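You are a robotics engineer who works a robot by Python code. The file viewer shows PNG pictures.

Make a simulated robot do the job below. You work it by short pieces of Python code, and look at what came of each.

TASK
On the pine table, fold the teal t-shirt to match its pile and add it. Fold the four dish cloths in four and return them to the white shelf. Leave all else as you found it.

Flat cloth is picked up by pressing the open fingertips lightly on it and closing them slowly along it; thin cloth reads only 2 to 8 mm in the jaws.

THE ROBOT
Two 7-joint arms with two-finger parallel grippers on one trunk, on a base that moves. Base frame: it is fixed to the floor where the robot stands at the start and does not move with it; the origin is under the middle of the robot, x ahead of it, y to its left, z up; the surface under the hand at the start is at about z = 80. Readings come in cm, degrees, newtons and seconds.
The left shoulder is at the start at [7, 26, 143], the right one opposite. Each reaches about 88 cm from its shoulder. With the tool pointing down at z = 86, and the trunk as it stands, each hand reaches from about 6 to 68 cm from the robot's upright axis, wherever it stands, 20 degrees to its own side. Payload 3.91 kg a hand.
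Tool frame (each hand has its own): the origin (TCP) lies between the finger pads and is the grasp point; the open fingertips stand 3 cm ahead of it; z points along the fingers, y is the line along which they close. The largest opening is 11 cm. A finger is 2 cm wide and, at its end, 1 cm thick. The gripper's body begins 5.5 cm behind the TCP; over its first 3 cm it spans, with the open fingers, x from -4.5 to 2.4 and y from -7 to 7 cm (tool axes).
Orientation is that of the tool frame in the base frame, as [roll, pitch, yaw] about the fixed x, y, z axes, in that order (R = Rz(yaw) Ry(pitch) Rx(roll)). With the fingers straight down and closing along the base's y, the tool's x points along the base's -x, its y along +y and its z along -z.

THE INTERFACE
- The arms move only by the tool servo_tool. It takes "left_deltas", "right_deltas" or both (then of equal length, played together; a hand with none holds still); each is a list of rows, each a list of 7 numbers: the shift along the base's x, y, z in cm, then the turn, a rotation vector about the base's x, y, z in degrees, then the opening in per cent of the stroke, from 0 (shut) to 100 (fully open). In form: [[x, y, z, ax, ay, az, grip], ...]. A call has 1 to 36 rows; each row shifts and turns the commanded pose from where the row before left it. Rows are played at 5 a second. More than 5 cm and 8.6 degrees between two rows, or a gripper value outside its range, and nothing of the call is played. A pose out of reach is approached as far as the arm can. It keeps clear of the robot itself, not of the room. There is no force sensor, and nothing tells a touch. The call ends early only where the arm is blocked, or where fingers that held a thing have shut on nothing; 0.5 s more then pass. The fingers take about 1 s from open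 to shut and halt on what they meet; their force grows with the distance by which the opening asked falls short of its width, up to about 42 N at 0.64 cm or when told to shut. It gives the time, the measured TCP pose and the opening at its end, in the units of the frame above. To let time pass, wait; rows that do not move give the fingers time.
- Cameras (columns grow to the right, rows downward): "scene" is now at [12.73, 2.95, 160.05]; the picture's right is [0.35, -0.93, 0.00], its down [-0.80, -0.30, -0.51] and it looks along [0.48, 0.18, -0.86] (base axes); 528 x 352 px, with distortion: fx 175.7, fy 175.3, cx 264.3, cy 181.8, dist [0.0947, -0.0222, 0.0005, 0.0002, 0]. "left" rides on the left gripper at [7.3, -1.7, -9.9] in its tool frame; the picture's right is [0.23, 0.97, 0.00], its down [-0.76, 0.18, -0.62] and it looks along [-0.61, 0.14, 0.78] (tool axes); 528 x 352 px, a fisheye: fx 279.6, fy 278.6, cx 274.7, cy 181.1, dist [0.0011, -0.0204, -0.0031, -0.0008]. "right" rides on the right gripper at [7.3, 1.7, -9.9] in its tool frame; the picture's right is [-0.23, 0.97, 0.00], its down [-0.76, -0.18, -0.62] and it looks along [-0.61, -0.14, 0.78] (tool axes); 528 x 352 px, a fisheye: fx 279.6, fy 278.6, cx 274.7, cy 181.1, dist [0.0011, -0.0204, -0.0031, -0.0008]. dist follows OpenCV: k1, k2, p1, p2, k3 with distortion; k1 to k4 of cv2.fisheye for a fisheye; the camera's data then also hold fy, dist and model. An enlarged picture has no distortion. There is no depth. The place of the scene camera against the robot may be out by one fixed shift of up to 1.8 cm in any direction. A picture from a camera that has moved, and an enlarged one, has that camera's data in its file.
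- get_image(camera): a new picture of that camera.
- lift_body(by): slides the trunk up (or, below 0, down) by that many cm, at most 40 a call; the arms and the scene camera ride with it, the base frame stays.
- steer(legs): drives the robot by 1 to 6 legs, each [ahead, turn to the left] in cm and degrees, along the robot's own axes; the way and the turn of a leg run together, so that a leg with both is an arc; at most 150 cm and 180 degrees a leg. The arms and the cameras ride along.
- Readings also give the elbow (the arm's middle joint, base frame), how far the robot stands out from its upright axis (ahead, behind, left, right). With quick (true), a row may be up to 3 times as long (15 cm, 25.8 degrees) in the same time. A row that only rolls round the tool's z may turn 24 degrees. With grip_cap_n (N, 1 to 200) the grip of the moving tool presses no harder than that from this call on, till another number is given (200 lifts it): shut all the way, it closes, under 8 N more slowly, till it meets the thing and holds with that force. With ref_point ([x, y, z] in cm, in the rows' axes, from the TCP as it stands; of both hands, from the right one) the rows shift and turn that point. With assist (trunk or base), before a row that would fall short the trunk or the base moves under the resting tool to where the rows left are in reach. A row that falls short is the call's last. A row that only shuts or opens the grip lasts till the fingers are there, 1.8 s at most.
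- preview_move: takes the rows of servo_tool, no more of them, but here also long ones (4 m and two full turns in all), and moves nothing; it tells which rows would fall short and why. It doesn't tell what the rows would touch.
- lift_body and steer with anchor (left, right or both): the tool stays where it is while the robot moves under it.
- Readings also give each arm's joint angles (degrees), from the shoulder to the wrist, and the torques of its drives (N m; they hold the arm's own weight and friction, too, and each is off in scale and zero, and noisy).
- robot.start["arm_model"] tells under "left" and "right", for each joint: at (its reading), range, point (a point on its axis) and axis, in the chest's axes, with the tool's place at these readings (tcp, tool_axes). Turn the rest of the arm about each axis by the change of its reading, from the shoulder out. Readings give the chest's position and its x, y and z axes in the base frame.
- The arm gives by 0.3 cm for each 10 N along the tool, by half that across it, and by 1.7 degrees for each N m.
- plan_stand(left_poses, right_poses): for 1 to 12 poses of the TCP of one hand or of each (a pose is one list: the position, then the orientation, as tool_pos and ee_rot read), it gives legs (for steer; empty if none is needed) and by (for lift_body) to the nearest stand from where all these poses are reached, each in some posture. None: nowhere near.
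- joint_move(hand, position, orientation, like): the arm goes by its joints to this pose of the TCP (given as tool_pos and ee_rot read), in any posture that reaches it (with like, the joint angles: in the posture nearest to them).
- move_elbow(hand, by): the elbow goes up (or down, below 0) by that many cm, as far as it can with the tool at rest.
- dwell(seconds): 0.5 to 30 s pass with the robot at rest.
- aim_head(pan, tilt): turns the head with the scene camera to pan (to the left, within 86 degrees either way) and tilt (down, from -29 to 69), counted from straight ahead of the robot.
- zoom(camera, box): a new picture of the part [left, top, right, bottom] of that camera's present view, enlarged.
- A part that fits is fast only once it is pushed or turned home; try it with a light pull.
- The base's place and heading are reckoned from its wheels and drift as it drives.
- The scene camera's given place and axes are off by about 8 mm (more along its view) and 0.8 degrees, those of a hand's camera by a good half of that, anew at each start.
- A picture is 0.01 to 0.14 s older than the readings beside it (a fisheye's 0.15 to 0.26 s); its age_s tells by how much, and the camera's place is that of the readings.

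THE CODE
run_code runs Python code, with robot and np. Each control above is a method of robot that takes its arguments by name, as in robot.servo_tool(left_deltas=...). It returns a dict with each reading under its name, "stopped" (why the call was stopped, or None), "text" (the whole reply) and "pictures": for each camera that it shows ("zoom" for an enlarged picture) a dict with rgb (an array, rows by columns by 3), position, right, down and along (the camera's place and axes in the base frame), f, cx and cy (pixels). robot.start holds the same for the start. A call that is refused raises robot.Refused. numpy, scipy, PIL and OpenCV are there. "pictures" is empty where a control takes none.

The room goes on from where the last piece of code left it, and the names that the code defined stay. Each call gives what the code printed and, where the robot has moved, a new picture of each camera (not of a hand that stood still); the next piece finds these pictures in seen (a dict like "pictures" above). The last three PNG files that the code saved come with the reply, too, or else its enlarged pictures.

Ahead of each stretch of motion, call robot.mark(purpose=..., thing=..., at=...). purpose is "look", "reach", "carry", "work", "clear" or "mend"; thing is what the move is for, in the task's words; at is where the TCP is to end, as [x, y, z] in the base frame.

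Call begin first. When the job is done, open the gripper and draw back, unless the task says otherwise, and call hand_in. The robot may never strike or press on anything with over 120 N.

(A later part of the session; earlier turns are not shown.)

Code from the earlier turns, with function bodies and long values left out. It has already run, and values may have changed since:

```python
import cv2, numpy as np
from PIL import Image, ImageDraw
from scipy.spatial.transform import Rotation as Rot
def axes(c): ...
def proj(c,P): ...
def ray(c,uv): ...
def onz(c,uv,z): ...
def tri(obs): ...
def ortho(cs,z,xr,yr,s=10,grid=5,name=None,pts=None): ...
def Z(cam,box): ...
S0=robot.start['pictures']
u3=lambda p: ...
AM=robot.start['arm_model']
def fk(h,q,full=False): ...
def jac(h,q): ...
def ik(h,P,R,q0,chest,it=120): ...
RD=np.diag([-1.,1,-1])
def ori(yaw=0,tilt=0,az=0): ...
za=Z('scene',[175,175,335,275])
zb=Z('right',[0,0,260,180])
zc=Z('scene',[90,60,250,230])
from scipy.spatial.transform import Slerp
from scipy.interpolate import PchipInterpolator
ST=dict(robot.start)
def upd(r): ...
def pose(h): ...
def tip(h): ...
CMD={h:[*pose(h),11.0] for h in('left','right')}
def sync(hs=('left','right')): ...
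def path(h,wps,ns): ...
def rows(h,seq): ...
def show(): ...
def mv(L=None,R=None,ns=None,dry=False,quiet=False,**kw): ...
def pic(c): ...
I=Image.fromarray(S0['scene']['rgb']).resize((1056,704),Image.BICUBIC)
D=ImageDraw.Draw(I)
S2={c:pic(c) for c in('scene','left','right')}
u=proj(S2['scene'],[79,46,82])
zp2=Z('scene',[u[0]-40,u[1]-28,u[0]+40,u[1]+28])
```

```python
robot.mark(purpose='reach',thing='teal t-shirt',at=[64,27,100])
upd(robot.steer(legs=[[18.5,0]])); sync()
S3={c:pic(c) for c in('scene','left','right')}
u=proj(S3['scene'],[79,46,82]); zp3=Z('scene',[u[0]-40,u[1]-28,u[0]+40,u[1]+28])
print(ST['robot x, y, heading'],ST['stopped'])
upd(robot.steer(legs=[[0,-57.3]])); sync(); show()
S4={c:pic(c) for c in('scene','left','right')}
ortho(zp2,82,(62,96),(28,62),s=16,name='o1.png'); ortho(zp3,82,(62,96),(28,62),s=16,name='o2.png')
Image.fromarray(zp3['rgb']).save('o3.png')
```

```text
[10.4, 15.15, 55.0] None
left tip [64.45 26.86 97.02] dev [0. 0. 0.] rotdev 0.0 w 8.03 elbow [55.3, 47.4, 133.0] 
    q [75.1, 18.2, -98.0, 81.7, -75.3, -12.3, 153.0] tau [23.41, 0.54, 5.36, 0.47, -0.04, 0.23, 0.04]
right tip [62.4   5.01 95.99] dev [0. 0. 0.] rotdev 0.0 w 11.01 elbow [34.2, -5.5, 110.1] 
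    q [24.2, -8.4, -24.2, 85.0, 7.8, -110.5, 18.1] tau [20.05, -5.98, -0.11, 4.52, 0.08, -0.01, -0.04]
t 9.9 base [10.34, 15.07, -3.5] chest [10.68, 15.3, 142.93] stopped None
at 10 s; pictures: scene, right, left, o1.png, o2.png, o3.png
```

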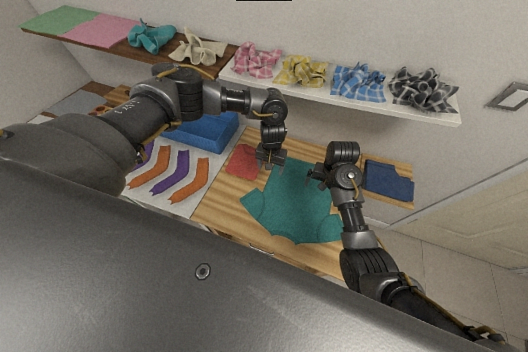

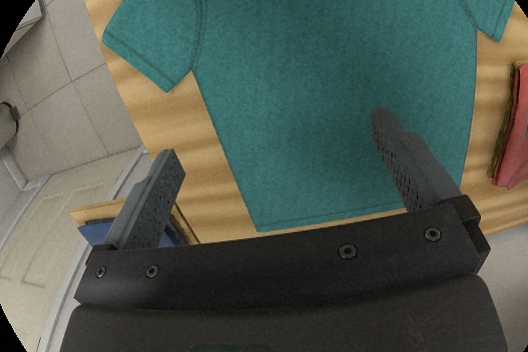

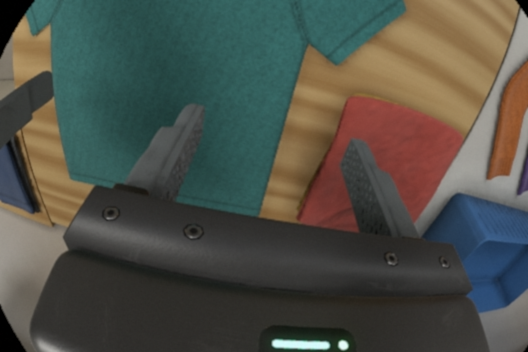

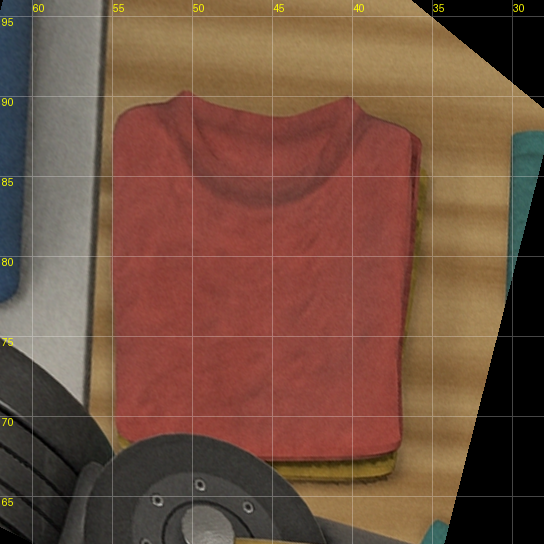

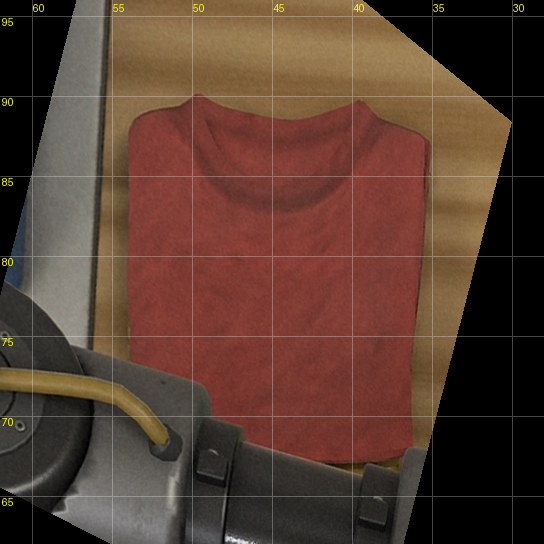

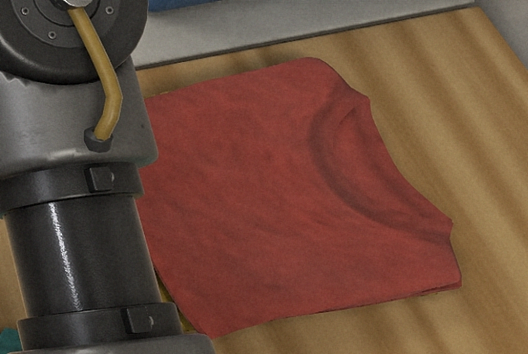

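```python
def ZP(cam,c,P,half,asp=1.0):
    u=proj(c,P); w,h=528,352; hx,hy=half*asp,half
    x0=min(max(u[0]-hx,0),w-2*hx); y0=min(max(u[1]-hy,0),h-2*hy)
    return Z(cam,[x0,y0,x0+2*hx,y0+2*hy])
zl=[Z('left',b) for b in([20,0,260,240],[230,0,470,240])]
zr=[Z('right',b) for b in([80,0,320,240],[300,0,528,228])]
zs=[ZP('scene',S4['scene'],[62,14,80],55,1.5),ZP('scene',S4['scene'],[77,44,82],28,1.5)]
ortho([S4['left']]+zl,79.8,(38,96),(-18,60),s=12,name='o1.png')
ortho([S4['right']]+zr,79.8,(38,96),(-18,60),s=12,name='o2.png')
ortho([S4['scene']]+zs,79.8,(38,96),(-18,60),s=12,name='o3.png')
```

```text
at 10 s; pictures: o1.png, o2.png, o3.png
```

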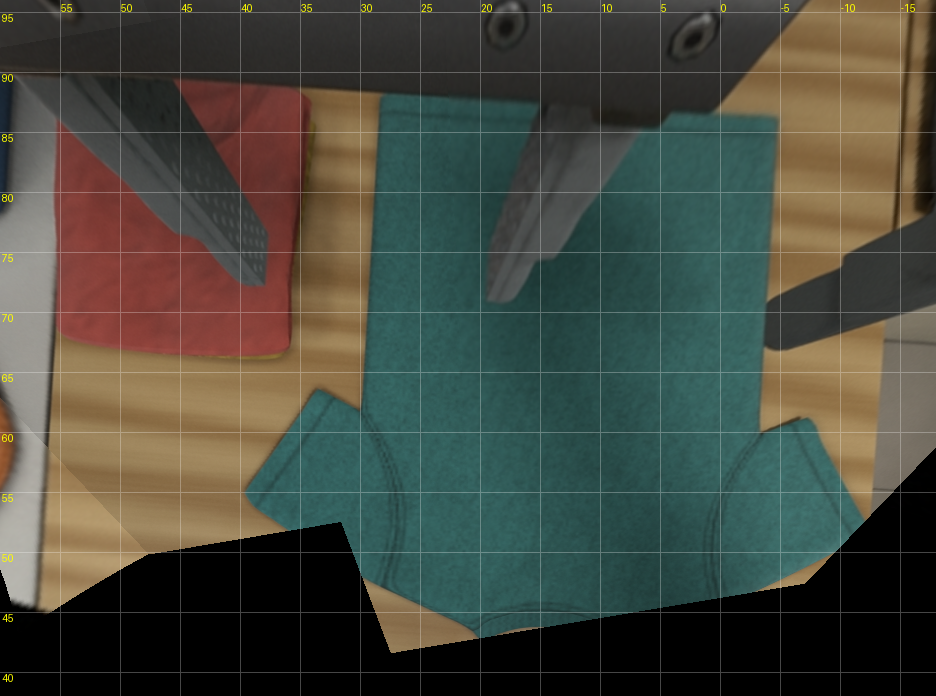

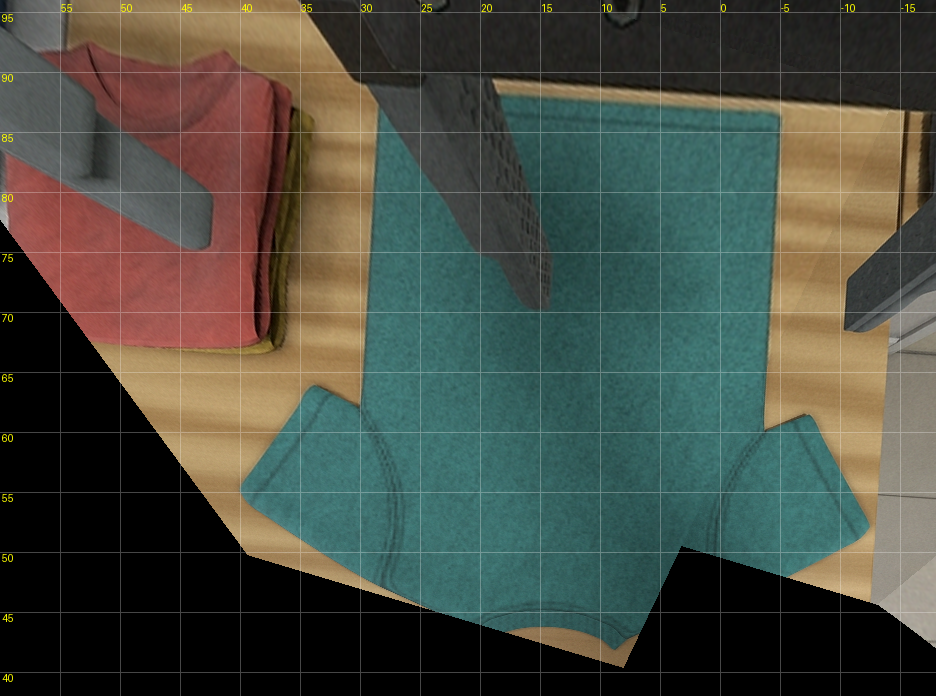

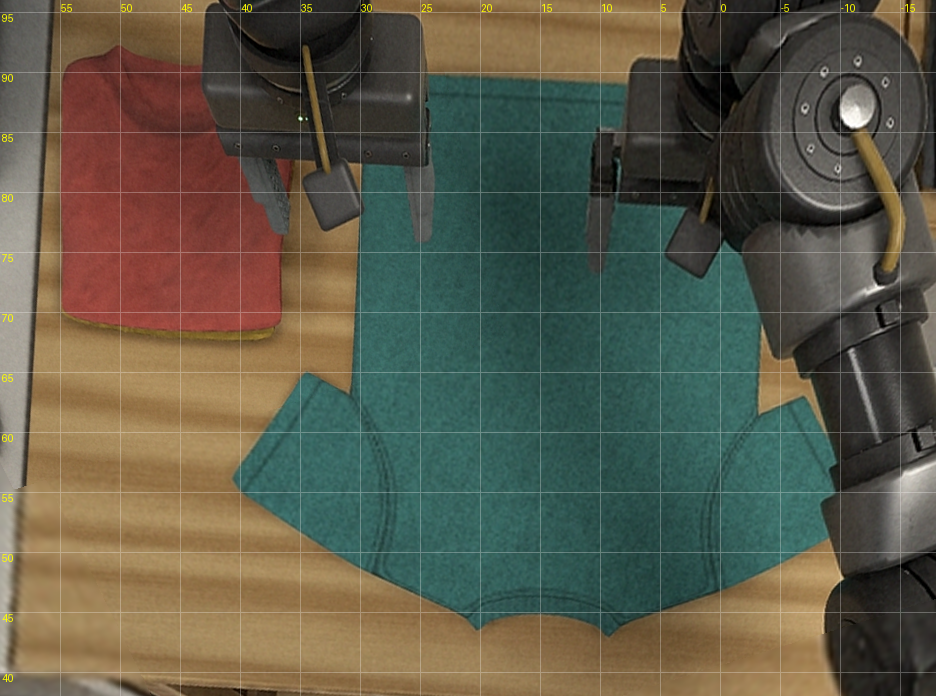

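```python
def Rz(a): return Rot.from_euler('z',a,degrees=True).as_matrix()
def chest():
    return np.array(ST['chest position'],float),np.array(ST['chest axes'],float).T
def sim(h,seq,q0=None,ch=None,Rc=None,verbose=True):
    c0,R0=chest(); ch=c0 if ch is None else np.array(ch,float); Rc=R0 if Rc is None else Rc
    q=np.array(ST[h+'_joint angles'] if q0 is None else q0,float); out=[]
    for P,R,g in seq:
        q,e=ik(h,Rc.T@(P-ch),Rc.T@R,q,np.zeros(3),it=60); pts=fk(h,q,True)[2]@Rc.T+ch; out.append((q.copy(),e,pts[3],pts[5]))
    return out
def O2(yaw=0,lean=0,roll=0):
    """yaw about z; lean: fingers toward the hand's own +x; roll: fingers toward its own +y"""
    return Rz(yaw)@Rot.from_euler('x',roll,degrees=True).as_matrix()@Rot.from_euler('y',-lean,degrees=True).as_matrix()@RD
print(O2(0,20,0)[:,2],O2(0,0,20)[:,2])
A=-3.6; O=np.array([65.4,13.05,0]); 
def sh(u,v,z): return O+Rz(A)@np.array([u,v,z],float)
def tp(P,R,g=0): return (np.array(P,float)-3*R[:,2],R,g)
print(sim('left',[tp([53,15,97],ori(0))],q0=robot.start['left_joint angles'],ch=[0,0,143],Rc=np.eye(3)))
qn=[24,-8,-24,85,8,-110,18]
for cz in (124,119,115):
    ch=[10.68,15.3,cz]; print('cz',cz)
    for nm,h,seq in [('Lhem','left',[tp(sh(18.3,14.8,80),O2(A,25)),tp(sh(18.3,9,85),O2(A,28,12)),tp(sh(18.3,5,81),O2(A,32,25))]),
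        ('Rslv','right',[tp(sh(-11.6,23.3,80),O2(A,15)),tp(sh(-11.6,9,90),O2(A,10,15)),tp(sh(-11.6,-3.3,81),O2(A,5,35))]),
        ('Rhem','right',[tp(sh(18.3,-14.8,80),O2(A,25)),tp(sh(18.3,-9,85),O2(A,28,-12)),tp(sh(18.3,-5,81),O2(A,32,-25))]),
        ('Lslv','left',[tp(sh(-11.6,-23.3,80),O2(A,20)),tp(sh(-11.6,-9,90),O2(A,10,-15)),tp(sh(-11.6,3.3,81),O2(A,5,-35))])]:
        for q,e,el,w in sim(h,seq,q0=[40,0,-40,80,0,-90,20] if h=='right' else [40,0,-40,80,-20,-90,30],ch=ch): print('  ',nm,q.round(0),'%.1f'%e,el.round(0),w.round(0))
```

```text
[ 0.34  0.   -0.94] [ 0.    0.34 -0.94]
[(array([ 73.33,  18.29, -94.77,  80.64, -77.41, -13.95, 151.47]), np.float64(0.002842244622906614), array([ 42.25,  34.94, 132.19]), array([ 53.,  15., 119.]))]
cz 124
   Lhem [ 41.  -0. -15.  61. -16. -76.  30.] 0.0 [46. 38. 98.] [ 75.  27. 100.]
   Lhem [ 48.  -2. -36.  61.  -8. -84.  36.] 0.0 [ 49.  36. 101.] [ 74.  18. 104.]
   Lhem [ 53.  -8. -58.  43.  -1. -78.  43.] 0.0 [ 49.  31. 103.] [72. 10. 98.]
   Rslv [ 27. -21. -64.  77.  -3. -96.  69.] 5.7 [34.  4. 94.] [ 47.  32. 100.]
   Rslv [  17.  -21.  -37.  106.   -3. -113.   44.] 1.3 [29.  3. 92.] [ 50.  17. 110.]
   Rslv [   5.  -21.  -10.  111.   38. -112.  -23.] 0.0 [23.  2. 89.] [51. -2. 99.]
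   Rhem [ 41.  -5. -16.  59.  -0. -76.  17.] 0.0 [43. -9. 98.] [ 73.  -2. 100.]
   Rhem [ 48.  -6. -38.  58.   8. -83.  24.] 0.0 [ 46.  -7. 101.] [ 73.   8. 104.]
   Rhem [ 54. -15. -57.  34.  12. -74.  31.] 0.0 [ 47.  -1. 104.] [72. 15. 98.]
   Lslv [ 30. -21. -70.  76.   8. -96.  64.] 2.6 [36. 23. 95.] [ 44.  -6. 100.]
   Lslv [  16.  -18.  -36.  109.    0. -113.   40.] 2.0 [30. 26. 91.] [ 50.  11. 109.]
   Lslv [   5.  -21.   -6.  112.   36. -113.  -24.] 0.6 [24. 27. 89.] [53. 29. 99.]
cz 119
   Lhem [ 42.  -2. -12.  67. -17. -84.  28.] 0.0 [47. 37. 93.] [ 75.  27. 100.]
   Lhem [ 50.  -3. -32.  66. -11. -91.  36.] 0.0 [49. 35. 97.] [ 74.  18. 104.]
   Lhem [ 55.  -6. -55.  52.  -6. -86.  44.] 0.0 [50. 32. 99.] [72. 10. 98.]
   Rslv [  32.  -21.  -72.   83.   25. -104.   49.] 6.4 [36.  4. 90.] [ 46.  31. 100.]
   Rslv [  20.  -21.  -39.  108.    3. -113.   42.] 4.4 [31.  3. 87.] [ 50.  18. 108.]
   Rslv [   5.  -21.  -13.  117.   31. -113.  -12.] 2.4 [23.  3. 84.] [50. -1. 98.]
   Rhem [ 42.  -5. -15.  66.   0. -84.  16.] 0.0 [44. -9. 93.] [ 73.  -2. 100.]
   Rhem [ 50.  -6. -37.  63.   6. -91.  24.] 0.0 [47. -7. 97.] [ 73.   8. 104.]
   Rhem [ 55. -11. -56.  46.   9. -84.  32.] 0.0 [48. -3. 99.] [72. 16. 98.]
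   Lslv [  33.  -21.  -73.   82.   21. -104.   54.] 3.3 [38. 23. 91.] [ 44.  -6. 100.]
   Lslv [  17.  -21.  -34.  111.   -3. -113.   42.] 5.2 [31. 25. 87.] [ 49.  11. 107.]
   Lslv [   4.  -21.   -9.  118.   30. -113.  -14.] 3.3 [24. 26. 84.] [51. 28. 97.]
cz 115
   Lhem [ 44.  -3.  -9.  71. -17. -90.  26.] 0.0 [48. 36. 90.] [ 75.  27. 100.]
   Lhem [ 52.  -4. -29.  69. -13. -96.  35.] 0.0 [50. 35. 94.] [ 74.  18. 104.]
   Lhem [ 56.  -6. -52.  57.  -9. -91.  44.] 0.0 [51. 33. 96.] [72. 10. 98.]
   Rslv [  35.  -21.  -72.   88.   28. -110.   47.] 7.0 [38.  4. 88.] [ 46.  30. 100.]
   Rslv [  23.  -21.  -41.  109.    7. -113.   41.] 6.9 [33.  3. 84.] [ 50.  18. 106.]
   Rslv [   6.  -21.  -16.  121.   28. -113.   -5.] 4.5 [23.  3. 80.] [49.  0. 96.]
   Rhem [ 44.  -5. -15.  70.   0. -90.  15.] 0.0 [45. -9. 90.] [ 73.  -2. 100.]
   Rhem [ 53.  -6. -35.  66.   4. -96.  24.] 0.0 [48. -7. 94.] [ 73.   8. 104.]
   Rhem [ 57. -10. -55.  52.   6. -90.  32.] 0.0 [48. -4. 96.] [72. 16. 98.]
   Lslv [  36.  -21.  -71.   88.   20. -110.   54.] 3.9 [39. 23. 88.] [ 44.  -5. 100.]
   Lslv [  20.  -21.  -36.  112.    1. -113.   41.] 7.6 [32. 25. 83.] [ 49.  10. 105.]
   Lslv [   5.  -21.  -12.  122.   27. -113.   -8.] 5.5 [24. 26. 80.] [51. 27. 96.]
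at 10 s; pictures: none, as the robot has not moved
```

```python
rng=np.random.default_rng(0)
def sweep(h,P,R,ch,Rc=None,n=40,pr=True):
    Rc=chest()[1] if Rc is None else Rc; ch=np.array(ch,float); rg=np.array(AM[h]['range']); sol=[]
    for i in range(n):
        q0=np.array([rng.uniform(10,120),rng.uniform(-20,70),rng.uniform(-140,20),rng.uniform(30,120),rng.uniform(-80,60),rng.uniform(-110,90),rng.uniform(-160,170)])
        q,e=ik(h,Rc.T@(P-ch),Rc.T@R,q0,np.zeros(3),it=50)
        if e<0.1:
            el=fk(h,q,True)[2][3]@Rc.T+ch; sol.append((el[2],q,el,np.minimum(q-rg[:,0],rg[:,1]-q).min()))
    sol.sort(key=lambda s:s[0])
    if pr:
        last=-99
        for s in sol:
            if s[0]-last>3.5: print('     q',s[1].round(0),'el',s[2].round(0),'m %.0f'%s[3]); last=s[0]
    return sol
import time; t0=time.time()
for cz in (126,):
    ch=[10.68,15.3,cz]
    for nm,h,seq in [('Lhem','left',[tp(sh(18.3,14.8,80),O2(A,25)),tp(sh(18.3,5,81),O2(A,32,22))]),
        ('Rslv','right',[tp(sh(-11.6,23.3,80),O2(A,15)),tp(sh(-11.6,9,90),O2(A,5,15)),tp(sh(-11.6,-3.3,81),O2(A,5,35))])]:
        for P,R,g in seq: print(nm,P); sweep(h,P,R,ch)
print(time.time()-t0)
```

```text
Lhem [83.33 26.75 82.72]
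     q [ 40.  -3. -14.  58.  -2. -73.  16.] el [46. 36. 99.] m 20
     q [ 48.   6. -29.  52. -40. -64.  62.] el [ 49.  41. 103.] m 29
     q [ 58.  10. -54.  47. -52. -47.  91.] el [ 53.  43. 108.] m 32
     q [ 71.  11. -89.  47. -52. -25. 117.] el [ 55.  43. 114.] m 32
     q [  78.    9. -113.   50.  -46.  -11.  134.] el [ 56.  41. 117.] m 32
Lhem [82.33 16.04 83.36]
     q [ 50. -11. -53.  39.  16. -72.  26.] el [ 48.  29. 104.] m 12
     q [ 58.  -8. -64.  37. -26. -69.  71.] el [ 51.  31. 108.] m 15
     q [ 66. -12. -79.  25. -44. -55.  95.] el [ 52.  28. 112.] m 11
Rslv [54.51 37.08 82.9 ]
Rslv [54.08 22.01 92.89]
     q [  85.   -4. -100.   97.  -67.  -13. -170.] el [ 54.  -8. 123.] m 2
     q [ 104.  -12. -125.  101.  -38.   -3. -158.] el [ 52.  -3. 133.] m 11
     q [ 111.  -18. -135.  102.  -25.   -1. -152.] el [ 51.   0. 137.] m 5
Rslv [53.25  8.79 83.45]
     q [   8.  -13.  -21.  106.   66. -113.  -38.] el [25. -2. 90.] m 2
     q [ 30.  18. -40. 104. -82. -35. 137.] el [ 36. -22.  96.] m 2
     q [ 38.  25. -56. 106. -70. -30. 141.] el [ 38. -26.  99.] m 14
     q [ 53.  29. -80. 107. -52. -23. 148.] el [ 43. -29. 106.] m 24
     q [ 64.  29. -97. 108. -39. -20. 153.] el [ 46. -29. 110.] m 19
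     q [  74.   27. -114.  109.  -27.  -18.  158.] el [ 48. -28. 115.] m 14
1.7007367610931396
at 10 s; pictures: none, as the robot has not moved
```

```python
FL=np.diag([-1.,-1,1])
def OF(yaw=0,lean=0,roll=0): return O2(yaw,lean,roll)@FL
for cz in (126,):
    ch=[10.68,15.3,cz]
    for nm,h,seq in [('Lhem','left',[tp(sh(18.3,14.8,80),OF(A,25)),tp(sh(18.3,5,81),OF(A,35,25))]),
        ('Rslv','right',[tp(sh(-11.6,23.3,80),OF(A+10,25)),tp(sh(-11.6,9,90),OF(A,5,15)),tp(sh(-11.6,-3.3,81),OF(A,5,35))]),
        ('Rhem','right',[tp(sh(18.3,-14.8,80),OF(A,25)),tp(sh(18.3,-5,81),OF(A,35,-25))]),
        ('Lslv','left',[tp(sh(-11.6,-23.3,80),OF(A-10,25)),tp(sh(-11.6,-9,90),OF(A,5,-15)),tp(sh(-11.6,3.3,81),OF(A,5,-35))]),
        ('Lsh','left',[tp(sh(-18,8,80),OF(A,-10)),tp(sh(0,8,98),OF(A,10)),tp(sh(19,8,82),OF(A,35))]),
        ]:
        for P,R,g in seq: print(nm,P); sweep(h,P,R,ch)
ch=[10.68,15.3,143]
for nm,h,P,R in [('shelfL','left',[86,35,121],OF(0,45)),('shelfR','right',[86,18,121],OF(0,50)),('shelfL','left',[95,45,121],OF(0,65))]:
    print(nm,P); sweep(h,*tp(P,R)[:2],ch)
```

```text
Lhem [83.33 26.75 82.72]
     q [  40.   -4.  -13.   58.    4.  -73. -170.] el [45. 36. 99.] m 2
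     q [ 46. -20.  14.  49.  47. -57. 131.] el [ 46.  27. 103.] m 3
     q [ 61.  11. -60.  46. -53. -44. -85.] el [ 53.  43. 109.] m 31
     q [ 69.  11. -85.  47. -53. -28. -66.] el [ 55.  43. 113.] m 31
     q [  82.    7. -124.   51.  -41.   -6.  -37.] el [ 57.  40. 119.] m 23
Lhem [82.2  15.96 83.23]
     q [  49.  -13.  -55.   37.   27.  -69. -163.] el [ 47.  28. 103.] m 9
     q [  60.   -8.  -72.   36.  -30.  -67. -101.] el [ 51.  30. 108.] m 15
     q [ 67. -15. -91.  22. -47. -49. -76.] el [ 51.  26. 112.] m 8
Rslv [54.03 36.89 82.72]
Rslv [54.08 22.01 92.89]
     q [ 75.  -4. -85.  95. -82. -21.   5.] el [ 53.  -8. 116.] m 2
     q [ 82.  -4. -95.  97. -72. -16.   8.] el [ 53.  -8. 120.] m 12
     q [  88.   -5. -103.   98.  -64.  -12.   11.] el [ 54.  -7. 124.] m 18
     q [  96.   -7. -114.   99.  -52.   -7.   16.] el [ 54.  -6. 128.] m 16
     q [ 114.  -21. -141.  102.  -18.    0.   31.] el [ 49.   2. 138.] m 2
Rslv [53.25  8.79 83.45]
     q [   7.  -16.  -16.  107.   57. -111.  146.] el [24. -0. 91.] m 4
     q [ 30.  18. -41. 104. -82. -35. -43.] el [ 36. -22.  96.] m 2
     q [ 46.  28. -69. 107. -60. -26. -36.] el [ 41. -28. 102.] m 24
     q [ 55.  30. -84. 108. -49. -23. -31.] el [ 43. -29. 107.] m 35
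     q [ 64.  29. -98. 108. -39. -20. -27.] el [ 46. -29. 111.] m 36
     q [  76.   26. -117.  109.  -24.  -18.  -21.] el [ 49. -27. 116.] m 30
     q [  83.   21. -131.  109.  -13.  -17.  -17.] el [ 51. -25. 120.] m 16
     q [  90.   14. -145.  110.    0.  -16.  -11.] el [ 53. -21. 124.] m 2
Rhem [81.47 -2.79 82.72]
     q [  41.   -4.  -17.   56.   -2.  -73. -161.] el [43. -9. 99.] m 11
     q [  49.    4.  -32.   50.  -38.  -64. -117.] el [ 46. -14. 103.] m 27
     q [ 59.   8. -56.  45. -51. -48. -89.] el [ 49. -16. 108.] m 31
     q [ 67.   8. -78.  44. -53. -32. -70.] el [ 51. -16. 112.] m 31
     q [  75.    6. -103.   46.  -50.  -17.  -52.] el [ 52. -15. 116.] m 29
     q [  83.    2. -130.   50.  -39.   -2.  -31.] el [ 53. -13. 119.] m 17
Rhem [81.7   8.06 83.23]
     q [  53.  -13.  -62.   34.    5.  -71. -138.] el [ 47.  -2. 106.] m 10
     q [  61.  -13.  -72.   28.  -26.  -65. -104.] el [ 49.  -1. 109.] m 10
Lslv [51.13 -9.18 82.72]
Lslv [53.05  5.58 92.89]
     q [ 75.  -0. -86.  99. -82. -21.   6.] el [ 56.  35. 117.] m 2
     q [ 83.  -0. -97. 101. -71. -16.   9.] el [ 57.  35. 121.] m 13
     q [  94.   -3. -111.  103.  -55.  -10.   14.] el [ 57.  34. 127.] m 20
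     q [ 100.   -6. -120.  104.  -45.   -7.   18.] el [ 56.  32. 131.] m 17
     q [ 110.  -13. -134.  105.  -27.   -3.   25.] el [ 53.  28. 136.] m 10
Lslv [53.88 18.8  83.45]
     q [   5.  -21.   -5.  110.   39. -112.  151.] el [24. 27. 91.] m 2
     q [ 30.  22. -39. 106. -82. -33. -44.] el [40. 52. 96.] m 2
     q [ 38.  28. -56. 107. -69. -27. -40.] el [ 43.  55. 100.] m 15
     q [ 48.  32. -72. 108. -56. -23. -36.] el [ 46.  57. 104.] m 28
     q [ 57.  33. -88. 109. -46. -20. -32.] el [ 49.  57. 108.] m 35
     q [  66.   33. -102.  110.  -36.  -18.  -28.] el [ 51.  57. 112.] m 34
     q [  78.   28. -122.  110.  -21.  -16.  -22.] el [ 54.  54. 117.] m 25
     q [  86.   23. -136.  111.   -8.  -15.  -18.] el [ 55.  51. 121.] m 11
Lsh [48.46 22.13 82.95]
     q [ 70.  14. -98. 105. -82. -12.   1.] el [ 55.  45. 113.] m 2
     q [  79.   12. -112.  107.  -69.   -7.    4.] el [ 56.  43. 118.] m 15
     q [  85.    9. -122.  108.  -58.   -4.    6.] el [ 57.  41. 121.] m 25
     q [  92.    3. -134.  109.  -45.   -1.   10.] el [ 57.  38. 125.] m 13
Lsh [ 65.38  21.07 100.95]
     q [ 97.  13. -98.  97. -82.  -4.  -6.] el [ 57.  44. 130.] m 2
     q [ 103.   12. -109.   99.  -71.    1.   -3.] el [ 56.  43. 134.] m 13
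     q [ 114.    7. -127.  101.  -53.    7.    2.] el [ 55.  41. 140.] m 20
     q [ 122.   -1. -143.  103.  -34.   11.    9.] el [ 52.  36. 144.] m 4
Lsh [83.15 19.95 84.46]
     q [  39.   -4.  -28.   62.    5.  -67. -157.] el [45. 35. 98.] m 15
     q [  48.    5.  -44.   59.  -27.  -63. -113.] el [ 49.  40. 102.] m 28
     q [ 70.   8. -90.  55. -45. -37. -59.] el [ 55.  41. 113.] m 31
     q [  78.    5. -111.   55.  -43.  -26.  -42.] el [ 56.  39. 117.] m 28
     q [  88.   -5. -145.   59.  -31.  -10.  -13.] el [ 56.  34. 122.] m 2
shelfL [86, 35, 121]
     q [  42.    3.   -6.   94.   -5.  -91. -166.] el [ 47.  41. 117.] m 6
     q [  50.    4.    4.   85.  -77.  -89. -105.] el [ 50.  42. 121.] m 7
     q [ 66.  26. -42.  83. -82. -59. -60.] el [ 53.  53. 131.] m 2
     q [ 73.  29. -57.  85. -77. -51. -54.] el [ 53.  55. 135.] m 7
     q [ 83.  32. -76.  86. -69. -43. -46.] el [ 54.  56. 140.] m 15
     q [ 90.  32. -90.  88. -63. -37. -40.] el [ 54.  56. 143.] m 21
     q [ 104.   29. -115.   90.  -51.  -28.  -30.] el [ 54.  55. 150.] m 32
     q [ 113.   23. -134.   91.  -40.  -22.  -20.] el [ 54.  51. 155.] m 13
shelfR [86, 18, 121]
     q [  54.  -18.  -43.   63.   33.  -75. -170.] el [ 47.   1. 124.] m 2
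     q [  64.   -9.  -50.   64.  -30.  -75. -102.] el [ 51.  -5. 129.] m 14
     q [ 71.  -8. -57.  60. -46. -69. -81.] el [ 52.  -6. 132.] m 15
     q [ 80.  -8. -72.  56. -57. -57. -59.] el [ 53.  -5. 137.] m 15
     q [ 87.  -9. -86.  55. -59. -46. -45.] el [ 53.  -5. 141.] m 14
     q [  96.  -12. -107.   56.  -56.  -31.  -28.] el [ 53.  -3. 146.] m 11
     q [ 107.  -19. -134.   60.  -45.  -12.   -6.] el [ 51.   1. 151.] m 4
shelfL [95, 45, 121]
     q [ 43.  -1.  15.  79.  -3. -56. 170.] el [ 47.  39. 117.] m 2
     q [  53.   34.  -39.   78.  -22.  -46. -115.] el [ 48.  59. 125.] m 57
     q [ 63.  39. -59.  78. -21. -42. -99.] el [ 49.  61. 130.] m 62
     q [ 74.  42. -81.  78. -20. -39. -84.] el [ 50.  62. 135.] m 64
     q [ 83.  42. -97.  78. -18. -37. -73.] el [ 51.  62. 139.] m 50
     q [  95.   38. -119.   78.  -14.  -34.  -59.] el [ 52.  60. 144.] m 28
     q [ 103.   33. -137.   78.  -10.  -32.  -46.] el [ 53.  58. 148.] m 10
at 10 s; pictures: none, as the robot has not moved
```

```python
def feas(h,P,R,ch,Rc,seeds=([70,10,-90,60,-50,-30,-50],[90,-10,-110,60,-50,-10,10],[60,-15,-70,50,-40,-60,-60])):
    best=(9,None)
    for q0 in seeds:
        q,e=ik(h,Rc.T@(P-np.array(ch)),Rc.T@R,q0,np.zeros(3),it=80)
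        if e<best[0] or best[1] is None: best=(e,q)
        if e<0.05: break
    return best
for hd in (-3.5,3,8,13):
  for cz in (132,128,124,120):
    ch=[10.68,15.3,cz]; Rc=Rz(hd); o=[]
    for h,(P,R,g) in [('left',tp(sh(18.3,14.8,80),OF(A,35))),('left',tp(sh(18.3,5,81),OF(A,45,0))),('left',tp(sh(18.3,5,81),OF(A,45,20))),
                      ('right',tp(sh(-11.6,23.3,80),OF(A,0))),('right',tp(sh(-11.6,23.3,80),OF(A+11,15))),('right',tp(sh(-11.6,23.3,80),OF(A+11,30))),('right',tp(sh(-11.6,23.3,80),OF(A+30,25))),('right',tp(sh(-13,19,80),OF(A+11,0)))]:
        o.append('%.1f'%feas(h,P,R,ch,Rc)[0])
    print(hd,cz,o)
```

```text
-3.5 132 ['0.0', '0.0', '0.0', '8.5', '4.3', '1.5', '0.3', '5.2']
-3.5 128 ['0.0', '0.0', '0.0', '8.5', '4.6', '1.2', '0.3', '5.1']
-3.5 124 ['0.0', '0.0', '0.0', '8.3', '5.1', '1.3', '0.9', '4.9']
-3.5 120 ['0.0', '0.0', '0.0', '8.2', '6.8', '1.8', '3.2', '4.9']
3 132 ['0.0', '0.0', '0.6', '5.4', '1.4', '0.0', '0.0', '2.1']
3 128 ['0.0', '0.0', '0.0', '5.1', '1.6', '0.0', '0.0', '1.8']
3 124 ['0.0', '0.0', '0.0', '4.9', '3.5', '0.0', '0.0', '1.6']
3 120 ['0.0', '0.0', '0.0', '4.7', '3.7', '0.0', '0.3', '1.5']
8 132 ['0.0', '0.3', '2.6', '2.9', '0.0', '0.0', '0.0', '0.0']
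8 128 ['0.0', '0.0', '0.9', '2.6', '0.0', '0.0', '0.0', '0.0']
8 124 ['0.0', '0.0', '0.0', '2.3', '1.2', '0.0', '0.0', '0.0']
8 120 ['0.0', '0.0', '0.0', '2.0', '1.4', '0.0', '0.0', '0.0']
13 132 ['2.0', '2.5', '4.9', '0.3', '0.0', '0.0', '0.0', '0.0']
13 128 ['0.0', '0.8', '3.4', '0.1', '0.0', '0.0', '0.0', '0.0']
13 124 ['0.0', '0.0', '2.0', '0.0', '0.0', '0.0', '0.0', '0.0']
13 120 ['0.0', '0.0', '1.0', '0.0', '0.0', '0.0', '0.0', '0.0']
at 10 s; pictures: none, as the robot has not moved
```

```python
def eul(R): return [float(x) for x in Rot.from_matrix(R).as_euler('xyz',degrees=True)]
def jplan(h,T,R,seed,pr=True):
    ch,Rc=chest(); P=np.array(T,float)-3*R[:,2]
    q,e=ik(h,Rc.T@(P-ch),Rc.T@R,seed,np.zeros(3)); q0=np.array(ST[h+'_joint angles'])
    if pr:
        print(h,q.round(0),'err %.2f'%e)
        for s in np.linspace(0,1,7):
            t,Rt,pts,_=fk(h,q0+(q-q0)*s,True); print('   tip',(Rc@(t+3*Rt[:,2])+ch).round(0),'wrist',(Rc@pts[5]+ch).round(0),'elbow',(Rc@pts[3]+ch).round(0),'cam',(Rc@(t+Rt@[8,0,-10])+ch).round(0))
    return P,R,q
def jmove(h,pl):
    P,R,q=pl; r=upd(robot.joint_move(hand=h,position=[float(x) for x in P],orientation=eul(R),like=[float(x) for x in q])); CMD[h][0],CMD[h][1]=P,R
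    if r['stopped']: print(r['text']); sync([h])
    return r
pL=jplan('left',[76,28,102],OF(A,35),[85,10,-100,70,-55,-30,-40])
pR=jplan('right',[55,22,103],OF(A+16,30),[85,-10,-100,70,-55,-30,0])
ch=[10.68,15.3,129]
for yw,ln in((16,35),(20,35),(25,30),(25,35),(16,40)):
    print(yw,ln); sweep('right',*tp(sh(-11.2,23.4,80.5),OF(A+yw,ln))[:2],ch)
```

```text
left [  78.   25. -104.   92.  -53.  -42.  -32.] err 0.00
   tip [64. 27. 97.] wrist [ 64.  27. 119.] elbow [ 55.  47. 133.] cam [ 56.  27. 110.]
   tip [67. 27. 97.] wrist [ 64.  27. 119.] elbow [ 55.  48. 133.] cam [ 59.  32. 109.]
   tip [69. 27. 98.] wrist [ 64.  28. 119.] elbow [ 55.  49. 134.] cam [ 63.  35. 110.]
   tip [71. 27. 99.] wrist [ 64.  28. 119.] elbow [ 55.  50. 134.] cam [ 67.  36. 111.]
   tip [ 73.  27. 100.] wrist [ 64.  28. 120.] elbow [ 55.  50. 134.] cam [ 72.  34. 113.]
   tip [ 74.  28. 101.] wrist [ 64.  28. 120.] elbow [ 55.  51. 135.] cam [ 74.  32. 115.]
   tip [ 76.  28. 102.] wrist [ 63.  29. 120.] elbow [ 55.  52. 135.] cam [ 75.  28. 117.]
right [  82.  -16. -111.  100.  -79.  -40.   12.] err 0.00
   tip [62.  5. 96.] wrist [ 62.   5. 118.] elbow [ 34.  -5. 110.] cam [ 54.   6. 109.]
   tip [ 70.  15. 106.] wrist [ 60.  15. 126.] elbow [ 39.  -4. 114.] cam [ 58.  11. 115.]
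   tip [ 70.  26. 115.] wrist [ 55.  22. 130.] elbow [ 43.  -3. 118.] cam [ 59.  18. 120.]
   tip [ 65.  36. 118.] wrist [ 49.  26. 130.] elbow [ 46.  -2. 122.] cam [ 58.  23. 123.]
   tip [ 57.  40. 115.] wrist [ 44.  27. 128.] elbow [ 49.  -1. 127.] cam [ 55.  27. 123.]
   tip [ 53.  35. 108.] wrist [ 43.  25. 124.] elbow [ 51.  -1. 132.] cam [ 54.  27. 121.]
   tip [ 55.  22. 103.] wrist [ 44.  20. 122.] elbow [ 52.  -0. 137.] cam [ 55.  22. 118.]
16 35
     q [  35.  -21.  -85.   66.    1.  -78. -109.] el [ 37.   4. 101.] m 2
20 35
     q [  30.  -21.  -83.   67.   19.  -75. -133.] el [34.  4. 99.] m 2
     q [ 40. -20. -86.  66. -24. -74. -86.] el [ 39.   4. 103.] m 3
25 30
     q [  29.  -21.  -74.   68.    6.  -76. -133.] el [34.  4. 99.] m 2
     q [ 40. -21. -78.  64. -34. -72. -88.] el [ 39.   4. 103.] m 2
25 35
     q [  25.  -21.  -78.   68.   26.  -72. -149.] el [32.  4. 98.] m 2
     q [ 40. -19. -85.  68. -23. -72. -92.] el [ 39.   2. 102.] m 4
16 40
     q [  33.  -21.  -92.   66.   21.  -76. -122.] el [ 36.   4. 100.] m 2
at 10 s; pictures: none, as the robot has not moved
```

```python
pR=jplan('right',[57,2,103],OF(A+10,25),[70,10,-80,100,-70,-50,-30])
pR=jplan('right',[60,4,104],OF(A+15,35),[60,5,-70,100,-50,-70,-60])
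# follow-on servo path with the trunk lowered
ch=[10.68,15.3,129]
seq=[tp(np.array([60,4,90])*(1-s)+s*np.array([54.5,37,86]),OF(A+15+5*s,35)) for s in np.linspace(0,1,8)]+[tp(sh(-11.2,23.4,80.5),OF(A+20,35))]
for q,e,el,w in sim('right',seq,q0=pR[2],ch=ch): print(q.round(0),'%.1f'%e,el.round(0),w.round(0))
```

```text
right [  78.   17. -103.  119.  -82.  -43.    3.] err 0.01
   tip [62.  5. 96.] wrist [ 62.   5. 118.] elbow [ 34.  -5. 110.] cam [ 54.   6. 109.]
   tip [ 71.   9. 105.] wrist [ 61.  10. 125.] elbow [ 39.  -8. 113.] cam [ 58.   6. 114.]
   tip [ 73.  16. 113.] wrist [ 57.  14. 128.] elbow [ 43. -10. 116.] cam [ 61.   8. 118.]
   tip [ 70.  21. 116.] wrist [ 53.  15. 128.] elbow [ 46. -13. 120.] cam [ 62.  10. 121.]
   tip [ 65.  22. 112.] wrist [ 50.  13. 126.] elbow [ 49. -16. 125.] cam [ 61.  11. 122.]
   tip [ 60.  16. 107.] wrist [ 48.   8. 124.] elbow [ 51. -19. 130.] cam [ 60.   8. 120.]
   tip [ 57.   2. 103.] wrist [ 48.   1. 123.] elbow [ 52. -21. 135.] cam [ 59.   2. 118.]
right [ 72.  18. -97. 118. -82. -55.  -8.] err 0.01
   tip [62.  5. 96.] wrist [ 62.   5. 118.] elbow [ 34.  -5. 110.] cam [ 54.   6. 109.]
   tip [ 70.   8. 104.] wrist [ 61.  10. 124.] elbow [ 38.  -8. 112.] cam [ 58.   5. 113.]
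   tip [ 73.  13. 111.] wrist [ 58.  13. 127.] elbow [ 42. -11. 115.] cam [ 61.   6. 118.]
   tip [ 71.  17. 114.] wrist [ 54.  14. 127.] elbow [ 45. -14. 119.] cam [ 62.   8. 121.]
   tip [ 67.  19. 112.] wrist [ 51.  12. 125.] elbow [ 48. -16. 123.] cam [ 62.   9. 122.]
   tip [ 63.  14. 108.] wrist [ 49.   8. 123.] elbow [ 49. -19. 127.] cam [ 60.   8. 121.]
   tip [ 60.   4. 104.] wrist [ 48.   2. 122.] elbow [ 50. -22. 131.] cam [ 59.   4. 119.]
[ 72.  18. -97. 118. -82. -55.  -9.] 0.0 [ 50. -22. 117.] [ 48.   2. 108.]
[  75.    9. -102.  114.  -82.  -54.   -1.] 0.0 [ 52. -16. 119.] [ 47.   6. 107.]
[  76.    1. -105.  109.  -82.  -53.    3.] 0.0 [ 53. -11. 119.] [ 46.  11. 107.]
[  75.   -6. -106.  103.  -82.  -52.    4.] 0.0 [ 52.  -6. 119.] [ 45.  15. 106.]
[  74.  -13. -106.   96.  -81.  -52.    2.] 0.0 [ 51.  -2. 118.] [ 45.  20. 106.]
[  72.  -19. -106.   87.  -78.  -51.   -2.] 0.0 [ 50.   2. 118.] [ 44.  24. 105.]
[ 54. -21. -85.  76. -81. -71. -27.] 0.0 [ 45.   4. 109.] [ 43.  29. 105.]
[ 39. -21. -77.  75. -39. -84. -80.] 0.0 [ 39.   4. 103.] [ 42.  33. 104.]
[ 42. -21. -87.  65. -30. -73. -80.] 0.0 [ 40.   4. 104.] [44. 34. 99.]
at 10 s; pictures: none, as the robot has not moved
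```

```python
pR=jplan('right',[60,8,102],OF(A+15,35),[35,0,-45,95,-25,-95,-110])
ch=[10.68,15.3,129]
seq=[tp(np.array([60,8,88])*(1-s)+s*np.array([54.5,37,84]),OF(A+15+5*s,35)) for s in np.linspace(0,1,6)]+[tp(sh(-11.2,23.4,80.5),OF(A+20,35))]
for s in np.linspace(0.15,1,7):
    a=np.pi*s; seq.append(tp(sh(-11.2,9.5+12.2*np.cos(a),80.5+10*np.sin(a)+s),OF(A+20-25*s,35,30*max(0,2*s-1))))
for q,e,el,w in sim('right',seq,q0=pR[2],ch=ch): print(q.round(0),'%.1f'%e,el.round(0),w.round(0))
seq=[tp([76,28,88],OF(A,35)),tp(sh(19,14.8,80.5),OF(A,35))]
for s in np.linspace(0.15,1,5):
    a=np.pi*s; seq.append(tp(sh(19,9.5+3.8*np.cos(a),80.5+3.5*np.sin(a)+s),OF(A,35+7*s,25*s)))
for q,e,el,w in sim('left',seq,q0=pL[2],ch=ch): print(q.round(0),'%.1f'%e,el.round(0),w.round(0))
```

```text
right [  14.    4.  -33.  115.  -32.  -91. -128.] err 0.01
   tip [62.  5. 96.] wrist [ 62.   5. 118.] elbow [ 34.  -5. 110.] cam [ 54.   6. 109.]
   tip [63.  5. 97.] wrist [ 60.   5. 119.] elbow [ 33.  -7. 109.] cam [ 54.   1. 109.]
   tip [63.  5. 98.] wrist [ 58.   5. 119.] elbow [ 32.  -8. 109.] cam [ 56.  -2. 110.]
   tip [63.  5. 99.] wrist [ 56.   5. 119.] elbow [ 31.  -9. 108.] cam [ 59.  -3. 111.]
   tip [ 63.   6. 100.] wrist [ 53.   6. 120.] elbow [ 30. -10. 108.] cam [ 61.  -1. 113.]
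   tip [ 62.   7. 101.] wrist [ 51.   6. 120.] elbow [ 29. -11. 107.] cam [ 62.   3. 116.]
   tip [ 60.   8. 102.] wrist [ 48.   6. 120.] elbow [ 27. -13. 107.] cam [ 59.   8. 117.]
[  14.    4.  -33.  115.  -32.  -91. -128.] 0.0 [ 27. -13.  93.] [ 48.   6. 106.]
[  21.    4.  -48.  110.  -31.  -91. -115.] 0.0 [ 31. -13.  94.] [ 47.  11. 105.]
[  27.    1.  -59.  103.  -29.  -91. -106.] 0.0 [ 35. -10.  96.] [ 46.  17. 104.]
[  32.   -4.  -68.   96.  -27.  -89. -100.] 0.0 [37. -7. 98.] [ 44.  22. 104.]
[ 35. -11. -75.  86. -24. -87. -96.] 0.0 [ 38.  -2. 100.] [ 43.  28. 103.]
[ 37. -19. -81.  74. -21. -82. -94.] 0.0 [ 38.   3. 102.] [ 42.  33. 102.]
[ 39. -20. -85.  67. -19. -75. -92.] 0.0 [ 39.   3. 102.] [44. 34. 99.]
[ 37. -16. -77.  80. -23. -87. -93.] 0.0 [ 39.   1. 101.] [ 43.  31. 103.]
[ 34. -14. -71.  90. -25. -97. -95.] 0.0 [ 38.  -1. 100.] [ 43.  29. 107.]
[  30.  -10.  -66.  100.  -26. -104.  -97.] 0.0 [36. -3. 98.] [ 42.  25. 109.]
[  26.   -3.  -61.  111.  -25. -104.  -98.] 0.0 [34. -8. 96.] [ 42.  19. 109.]
[ 21.   7. -57. 118. -23. -95. -95.] 0.0 [ 31. -14.  94.] [ 42.  12. 107.]
[ 26.  20. -67. 119. -19. -81. -79.] 0.0 [ 32. -22.  97.] [ 41.   7. 102.]
[  42.   26. -101.  114.   18.  -67.  -76.] 0.0 [ 38. -26. 102.] [40.  4. 97.]
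[  78.   25. -104.   91.  -53.  -42.  -32.] 0.0 [ 55.  52. 121.] [ 63.  29. 106.]
[  72.   13. -108.   55.  -35.  -26.  -52.] 0.0 [ 55.  44. 116.] [73. 27. 99.]
[  73.    9. -107.   55.  -40.  -31.  -50.] 0.0 [ 55.  42. 117.] [ 72.  24. 100.]
[  75.    5. -108.   54.  -46.  -35.  -49.] 0.0 [ 56.  39. 118.] [ 72.  21. 101.]
[  74.   -1. -108.   49.  -49.  -38.  -49.] 0.0 [ 55.  35. 118.] [ 71.  17. 101.]
[  72.   -8. -111.   38.  -49.  -39.  -52.] 0.0 [ 53.  30. 116.] [70. 14. 99.]
[  67.  -16. -114.   23.  -44.  -38.  -60.] 0.0 [ 51.  26. 114.] [70. 12. 96.]
at 10 s; pictures: none, as the robot has not moved
```

```python
robot.mark(purpose='reach',thing='teal t-shirt',at=[74,28,104])
jmove('left',pL)
robot.mark(purpose='reach',thing='teal t-shirt',at=[58,8,104])
jmove('right',pR); show()
robot.mark(purpose='look',thing='teal t-shirt',at=[58,8,104])
upd(robot.aim_head(pan=0,tilt=48))
S5={c:pic(c) for c in('scene','left','right')}
zsh5=[ZP('scene',S5['scene'],[93,y,123],32,1.5) for y in (47,27,7,-14)]
```

```text
left tip [ 76.    28.03 101.95] dev [ 0.01  0.02 -0.05] rotdev 0.2 w 8.03 elbow [54.7, 51.6, 134.8] 
    q [77.9, 24.7, -103.0, 91.3, -54.1, -42.5, -32.4] tau [23.26, 0.74, 6.02, 0.23, 0.28, -0.42, 0.17]
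right tip [ 60.04   7.99 101.96] dev [ 0.04  0.   -0.04] rotdev 0.2 w 11.01 elbow [27.5, -12.6, 106.8] 
    q [13.8, 3.6, -32.5, 114.5, -33.7, -91.2, -127.4] tau [13.88, -4.84, 1.04, 4.44, 0.43, 0.12, -0.01]
t 17.2 base [10.34, 15.07, -3.5] chest [10.67, 15.26, 142.94] stopped None
at 18 s; pictures: scene, right, left, 062_zoom.png, 063_zoom.png, 064_zoom.png
```

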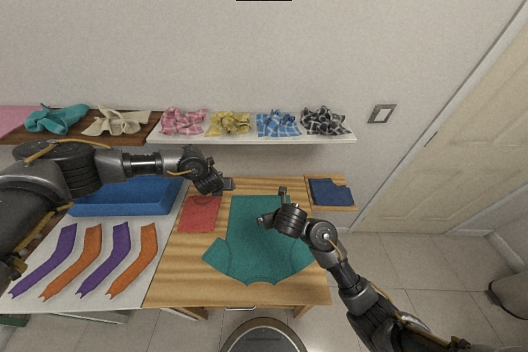

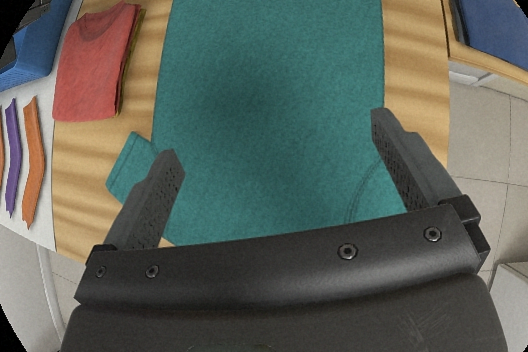

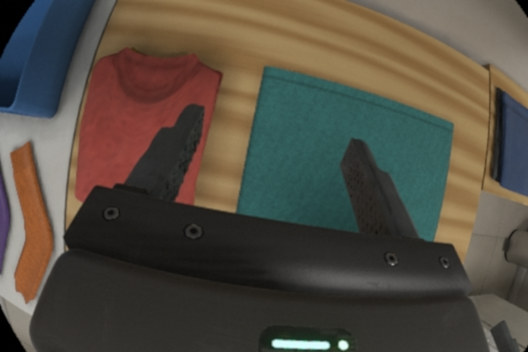

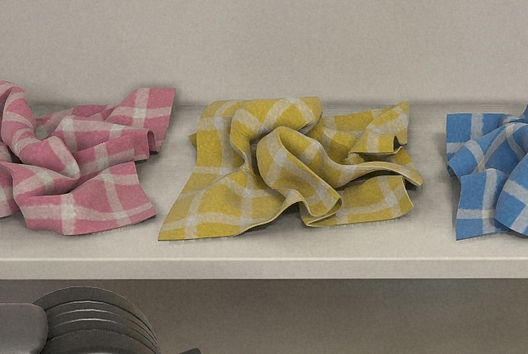

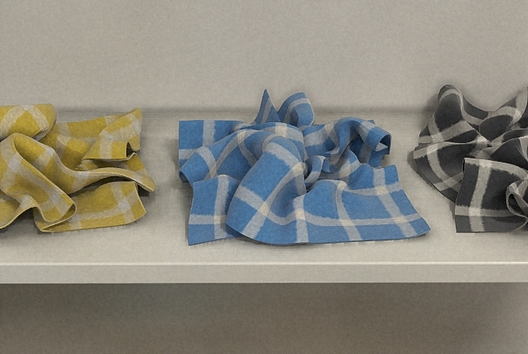

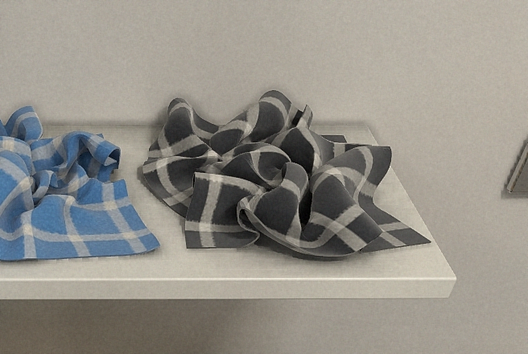

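```python
zT5=ZP('scene',S5['scene'],[64,16,80],60,1.5)
zshelf5=Z('scene',[135,60,365,160])
robot.mark(purpose='reach',thing='teal t-shirt',at=[74,28,90])
upd(robot.lift_body(by=-14)); sync()
S6={c:pic(c) for c in('scene','left','right')}
zsh6=[ZP('scene',S6['scene'],[93,y,123],32,1.5) for y in (47,27,7,-14)]
zshelf6=Z('scene',[120,30,380,130])
robot.mark(purpose='reach',thing='teal t-shirt',at=[83,27,86])
RL=OF(A,35); RR=OF(A+18,35)
mv(L=[(sh(19.4,14.8,83.2),RL,3.0)],R=[([57,26,87.5],OF(A+17,35),5),(sh(-10.7,23.5,83.4),RR,3.4)][1:],ns=[12])
S7={c:pic(c) for c in('scene','left','right')}
ortho(S7['left'],80.1,(76,94),(18,38),s=30,grid=2,name='o1.png'); ortho(S7['right'],80.1,(46,66),(26,46),s=30,grid=2,name='o2.png')
```

```text
Traceback (most recent call last):
  File "code22", line 11, in <module>
    mv(L=[(sh(19.4,14.8,83.2),RL,3.0)],R=[([57,26,87.5],OF(A+17,35),5),(sh(-10.7,23.5,83.4),RR,3.4)][1:],ns=[12])
    ~~^^^^^^^^^^^^^^^^^^^^^^^^^^^^^^^^^^^^^^^^^^^^^^^^^^^^^^^^^^^^^^^^^^^^^^^^^^^^^^^^^^^^^^^^^^^^^^^^^^^^^^^^^^^
  File "code10", line 39, in mv
    if 'fall short' in pv and 'would fall short' in pv and not kw.pop('force',False): raise RuntimeError(pv)
                                                                                      ^^^^^^^^^^^^^^^^^^^^^^
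RuntimeError: right hand would fall short: row 11, 12 (row 11: the arm would meet the robot's body; short by 2.5 cm and 0.0 degrees; no clear posture reaches the last pose from here; it does with the tool turned by [12.0, 3.0, 9.0] degrees about the base axes; with assist the robot looks for a place from which the rows are in reach)
at 21 s; pictures: scene, right, left, 074_zoom.png, 075_zoom.png, 076_zoom.png
```

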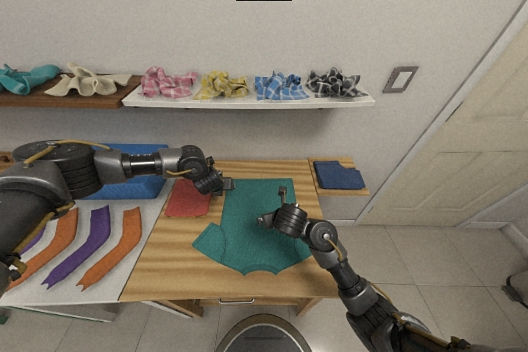

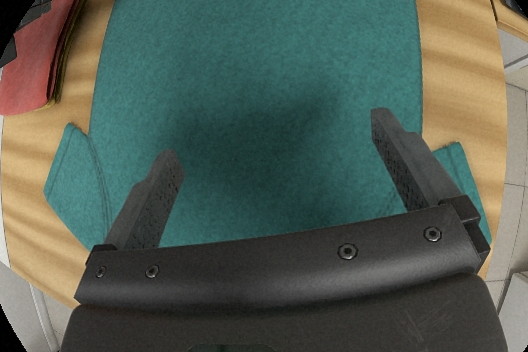

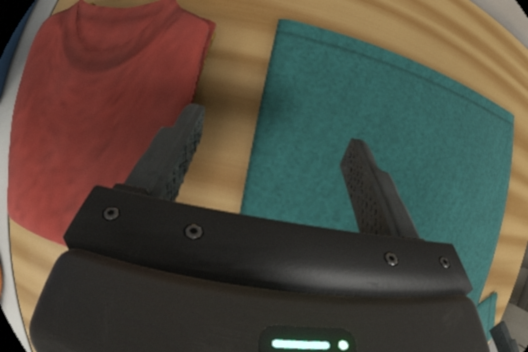

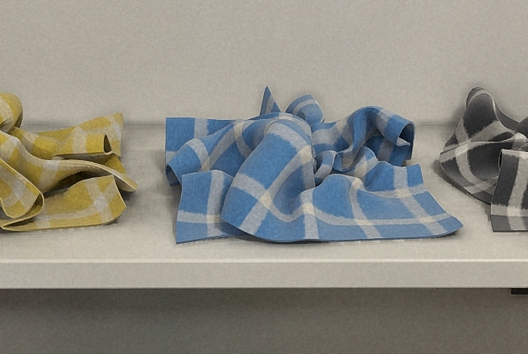

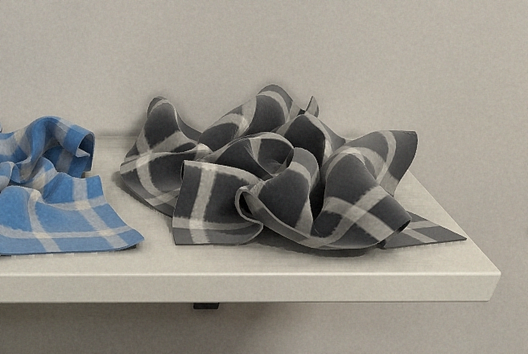

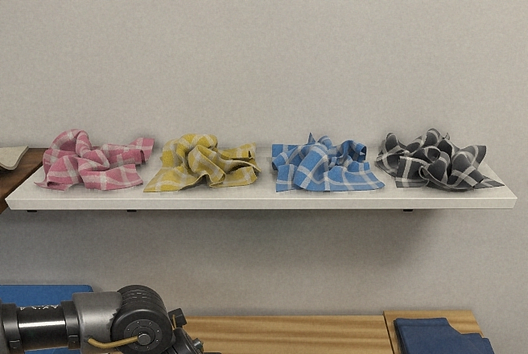

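```python
def pv_turn(h,wps,ns,dh=0,dz=0,df=0):
    c=np.array([*ST['chest position'][:2],0]); M=Rz(-dh); f=Rz(ST['robot x, y, heading'][2]+dh)@np.array([df,0,dz])
    w2=[(c+M@(np.array(p,float)-f-c),M@R,g) for p,R,g in wps]
    return robot.preview_move(**{h+'_deltas':rows(h,path(h,w2,ns))})['text'][:230]
def Rw(yw,ln): return [(sh(-10.7,23.5,83.4),OF(A+yw,ln),3.4),(sh(-10.7,23.5,80.3),OF(A+yw,ln),3.4),(sh(-10.7,17,89),OF(A+yw/2,ln),3.4),(sh(-10.7,5,90),OF(A,ln,10),3.4),(sh(-10.7,-2.7,81.5),OF(A-5,ln,30),3.4)]
def Lw(ln,ro): return [(sh(19.4,14.8,83.2),OF(A,ln),3),(sh(19.4,14.8,80.3),OF(A,ln),3),(sh(19.4,9.5,84.5),OF(A,ln+4,ro/2),3),(sh(19.4,5.7,81.5),OF(A,ln+7,ro),3)]
for dh in (0,4,7,10):
    for yw,ln in((18,35),(25,42)): print(dh,yw,ln,pv_turn('right',Rw(yw,ln),[12,2,5,6,6],dh))
    for ln,ro in((35,22),(35,10)): print(dh,'L',ln,ro,pv_turn('left',Lw(ln,ro),[8,2,5,5],dh))
```

```text
0 18 35 right hand would fall short: row 7, 8, 9, 10, 11 (row 7: the arm would meet the robot's body; short by 0.5 cm and 0.0 degrees; another posture of the arm reaches the last pose; with assist the robot looks for a place from which th
0 25 42 right hand would fall short: row 10, 11, 15, 31 (row 10: the arm would meet the robot's body; short by 0.5 cm and 0.0 degrees; another posture of the arm reaches the last pose; with assist the robot looks for a place from which th
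0 L 35 22 every row is in reach
0 L 35 10 every row is in reach
4 18 35 right hand would fall short: row 9, 10, 11 (row 9: the arm would meet the robot's body; short by 1.0 cm and 0.0 degrees; another posture of the arm reaches the last pose; with assist the robot looks for a place from which the rows
4 25 42 every row is in reach
4 L 35 22 every row is in reach
4 L 35 10 every row is in reach
7 18 35 right hand would fall short: row 11, 12 (row 11: the arm would meet the robot's body; short by 0.4 cm and 0.0 degrees; another posture of the arm reaches the last pose; with assist the robot looks for a place from which the rows a
7 25 42 every row is in reach
7 L 35 22 left hand would fall short: row 20 (row 20: the arm is stretched; short by 0.5 cm and 1.0 degrees; the last pose is in reach with the trunk moved by -15.0 cm; with assist the robot looks for a place from which the rows are in reac
7 L 35 10 every row is in reach
10 18 35 every row is in reach
10 25 42 every row is in reach
10 L 35 22 left hand would fall short: row 19, 20 (row 19: the arm is stretched; short by 1.2 cm and 2.0 degrees; the last pose is in reach with the trunk moved by -20.0 cm; with assist the robot looks for a place from which the rows are in 
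10 L 35 10 every row is in reach
at 21 s; pictures: scene
```

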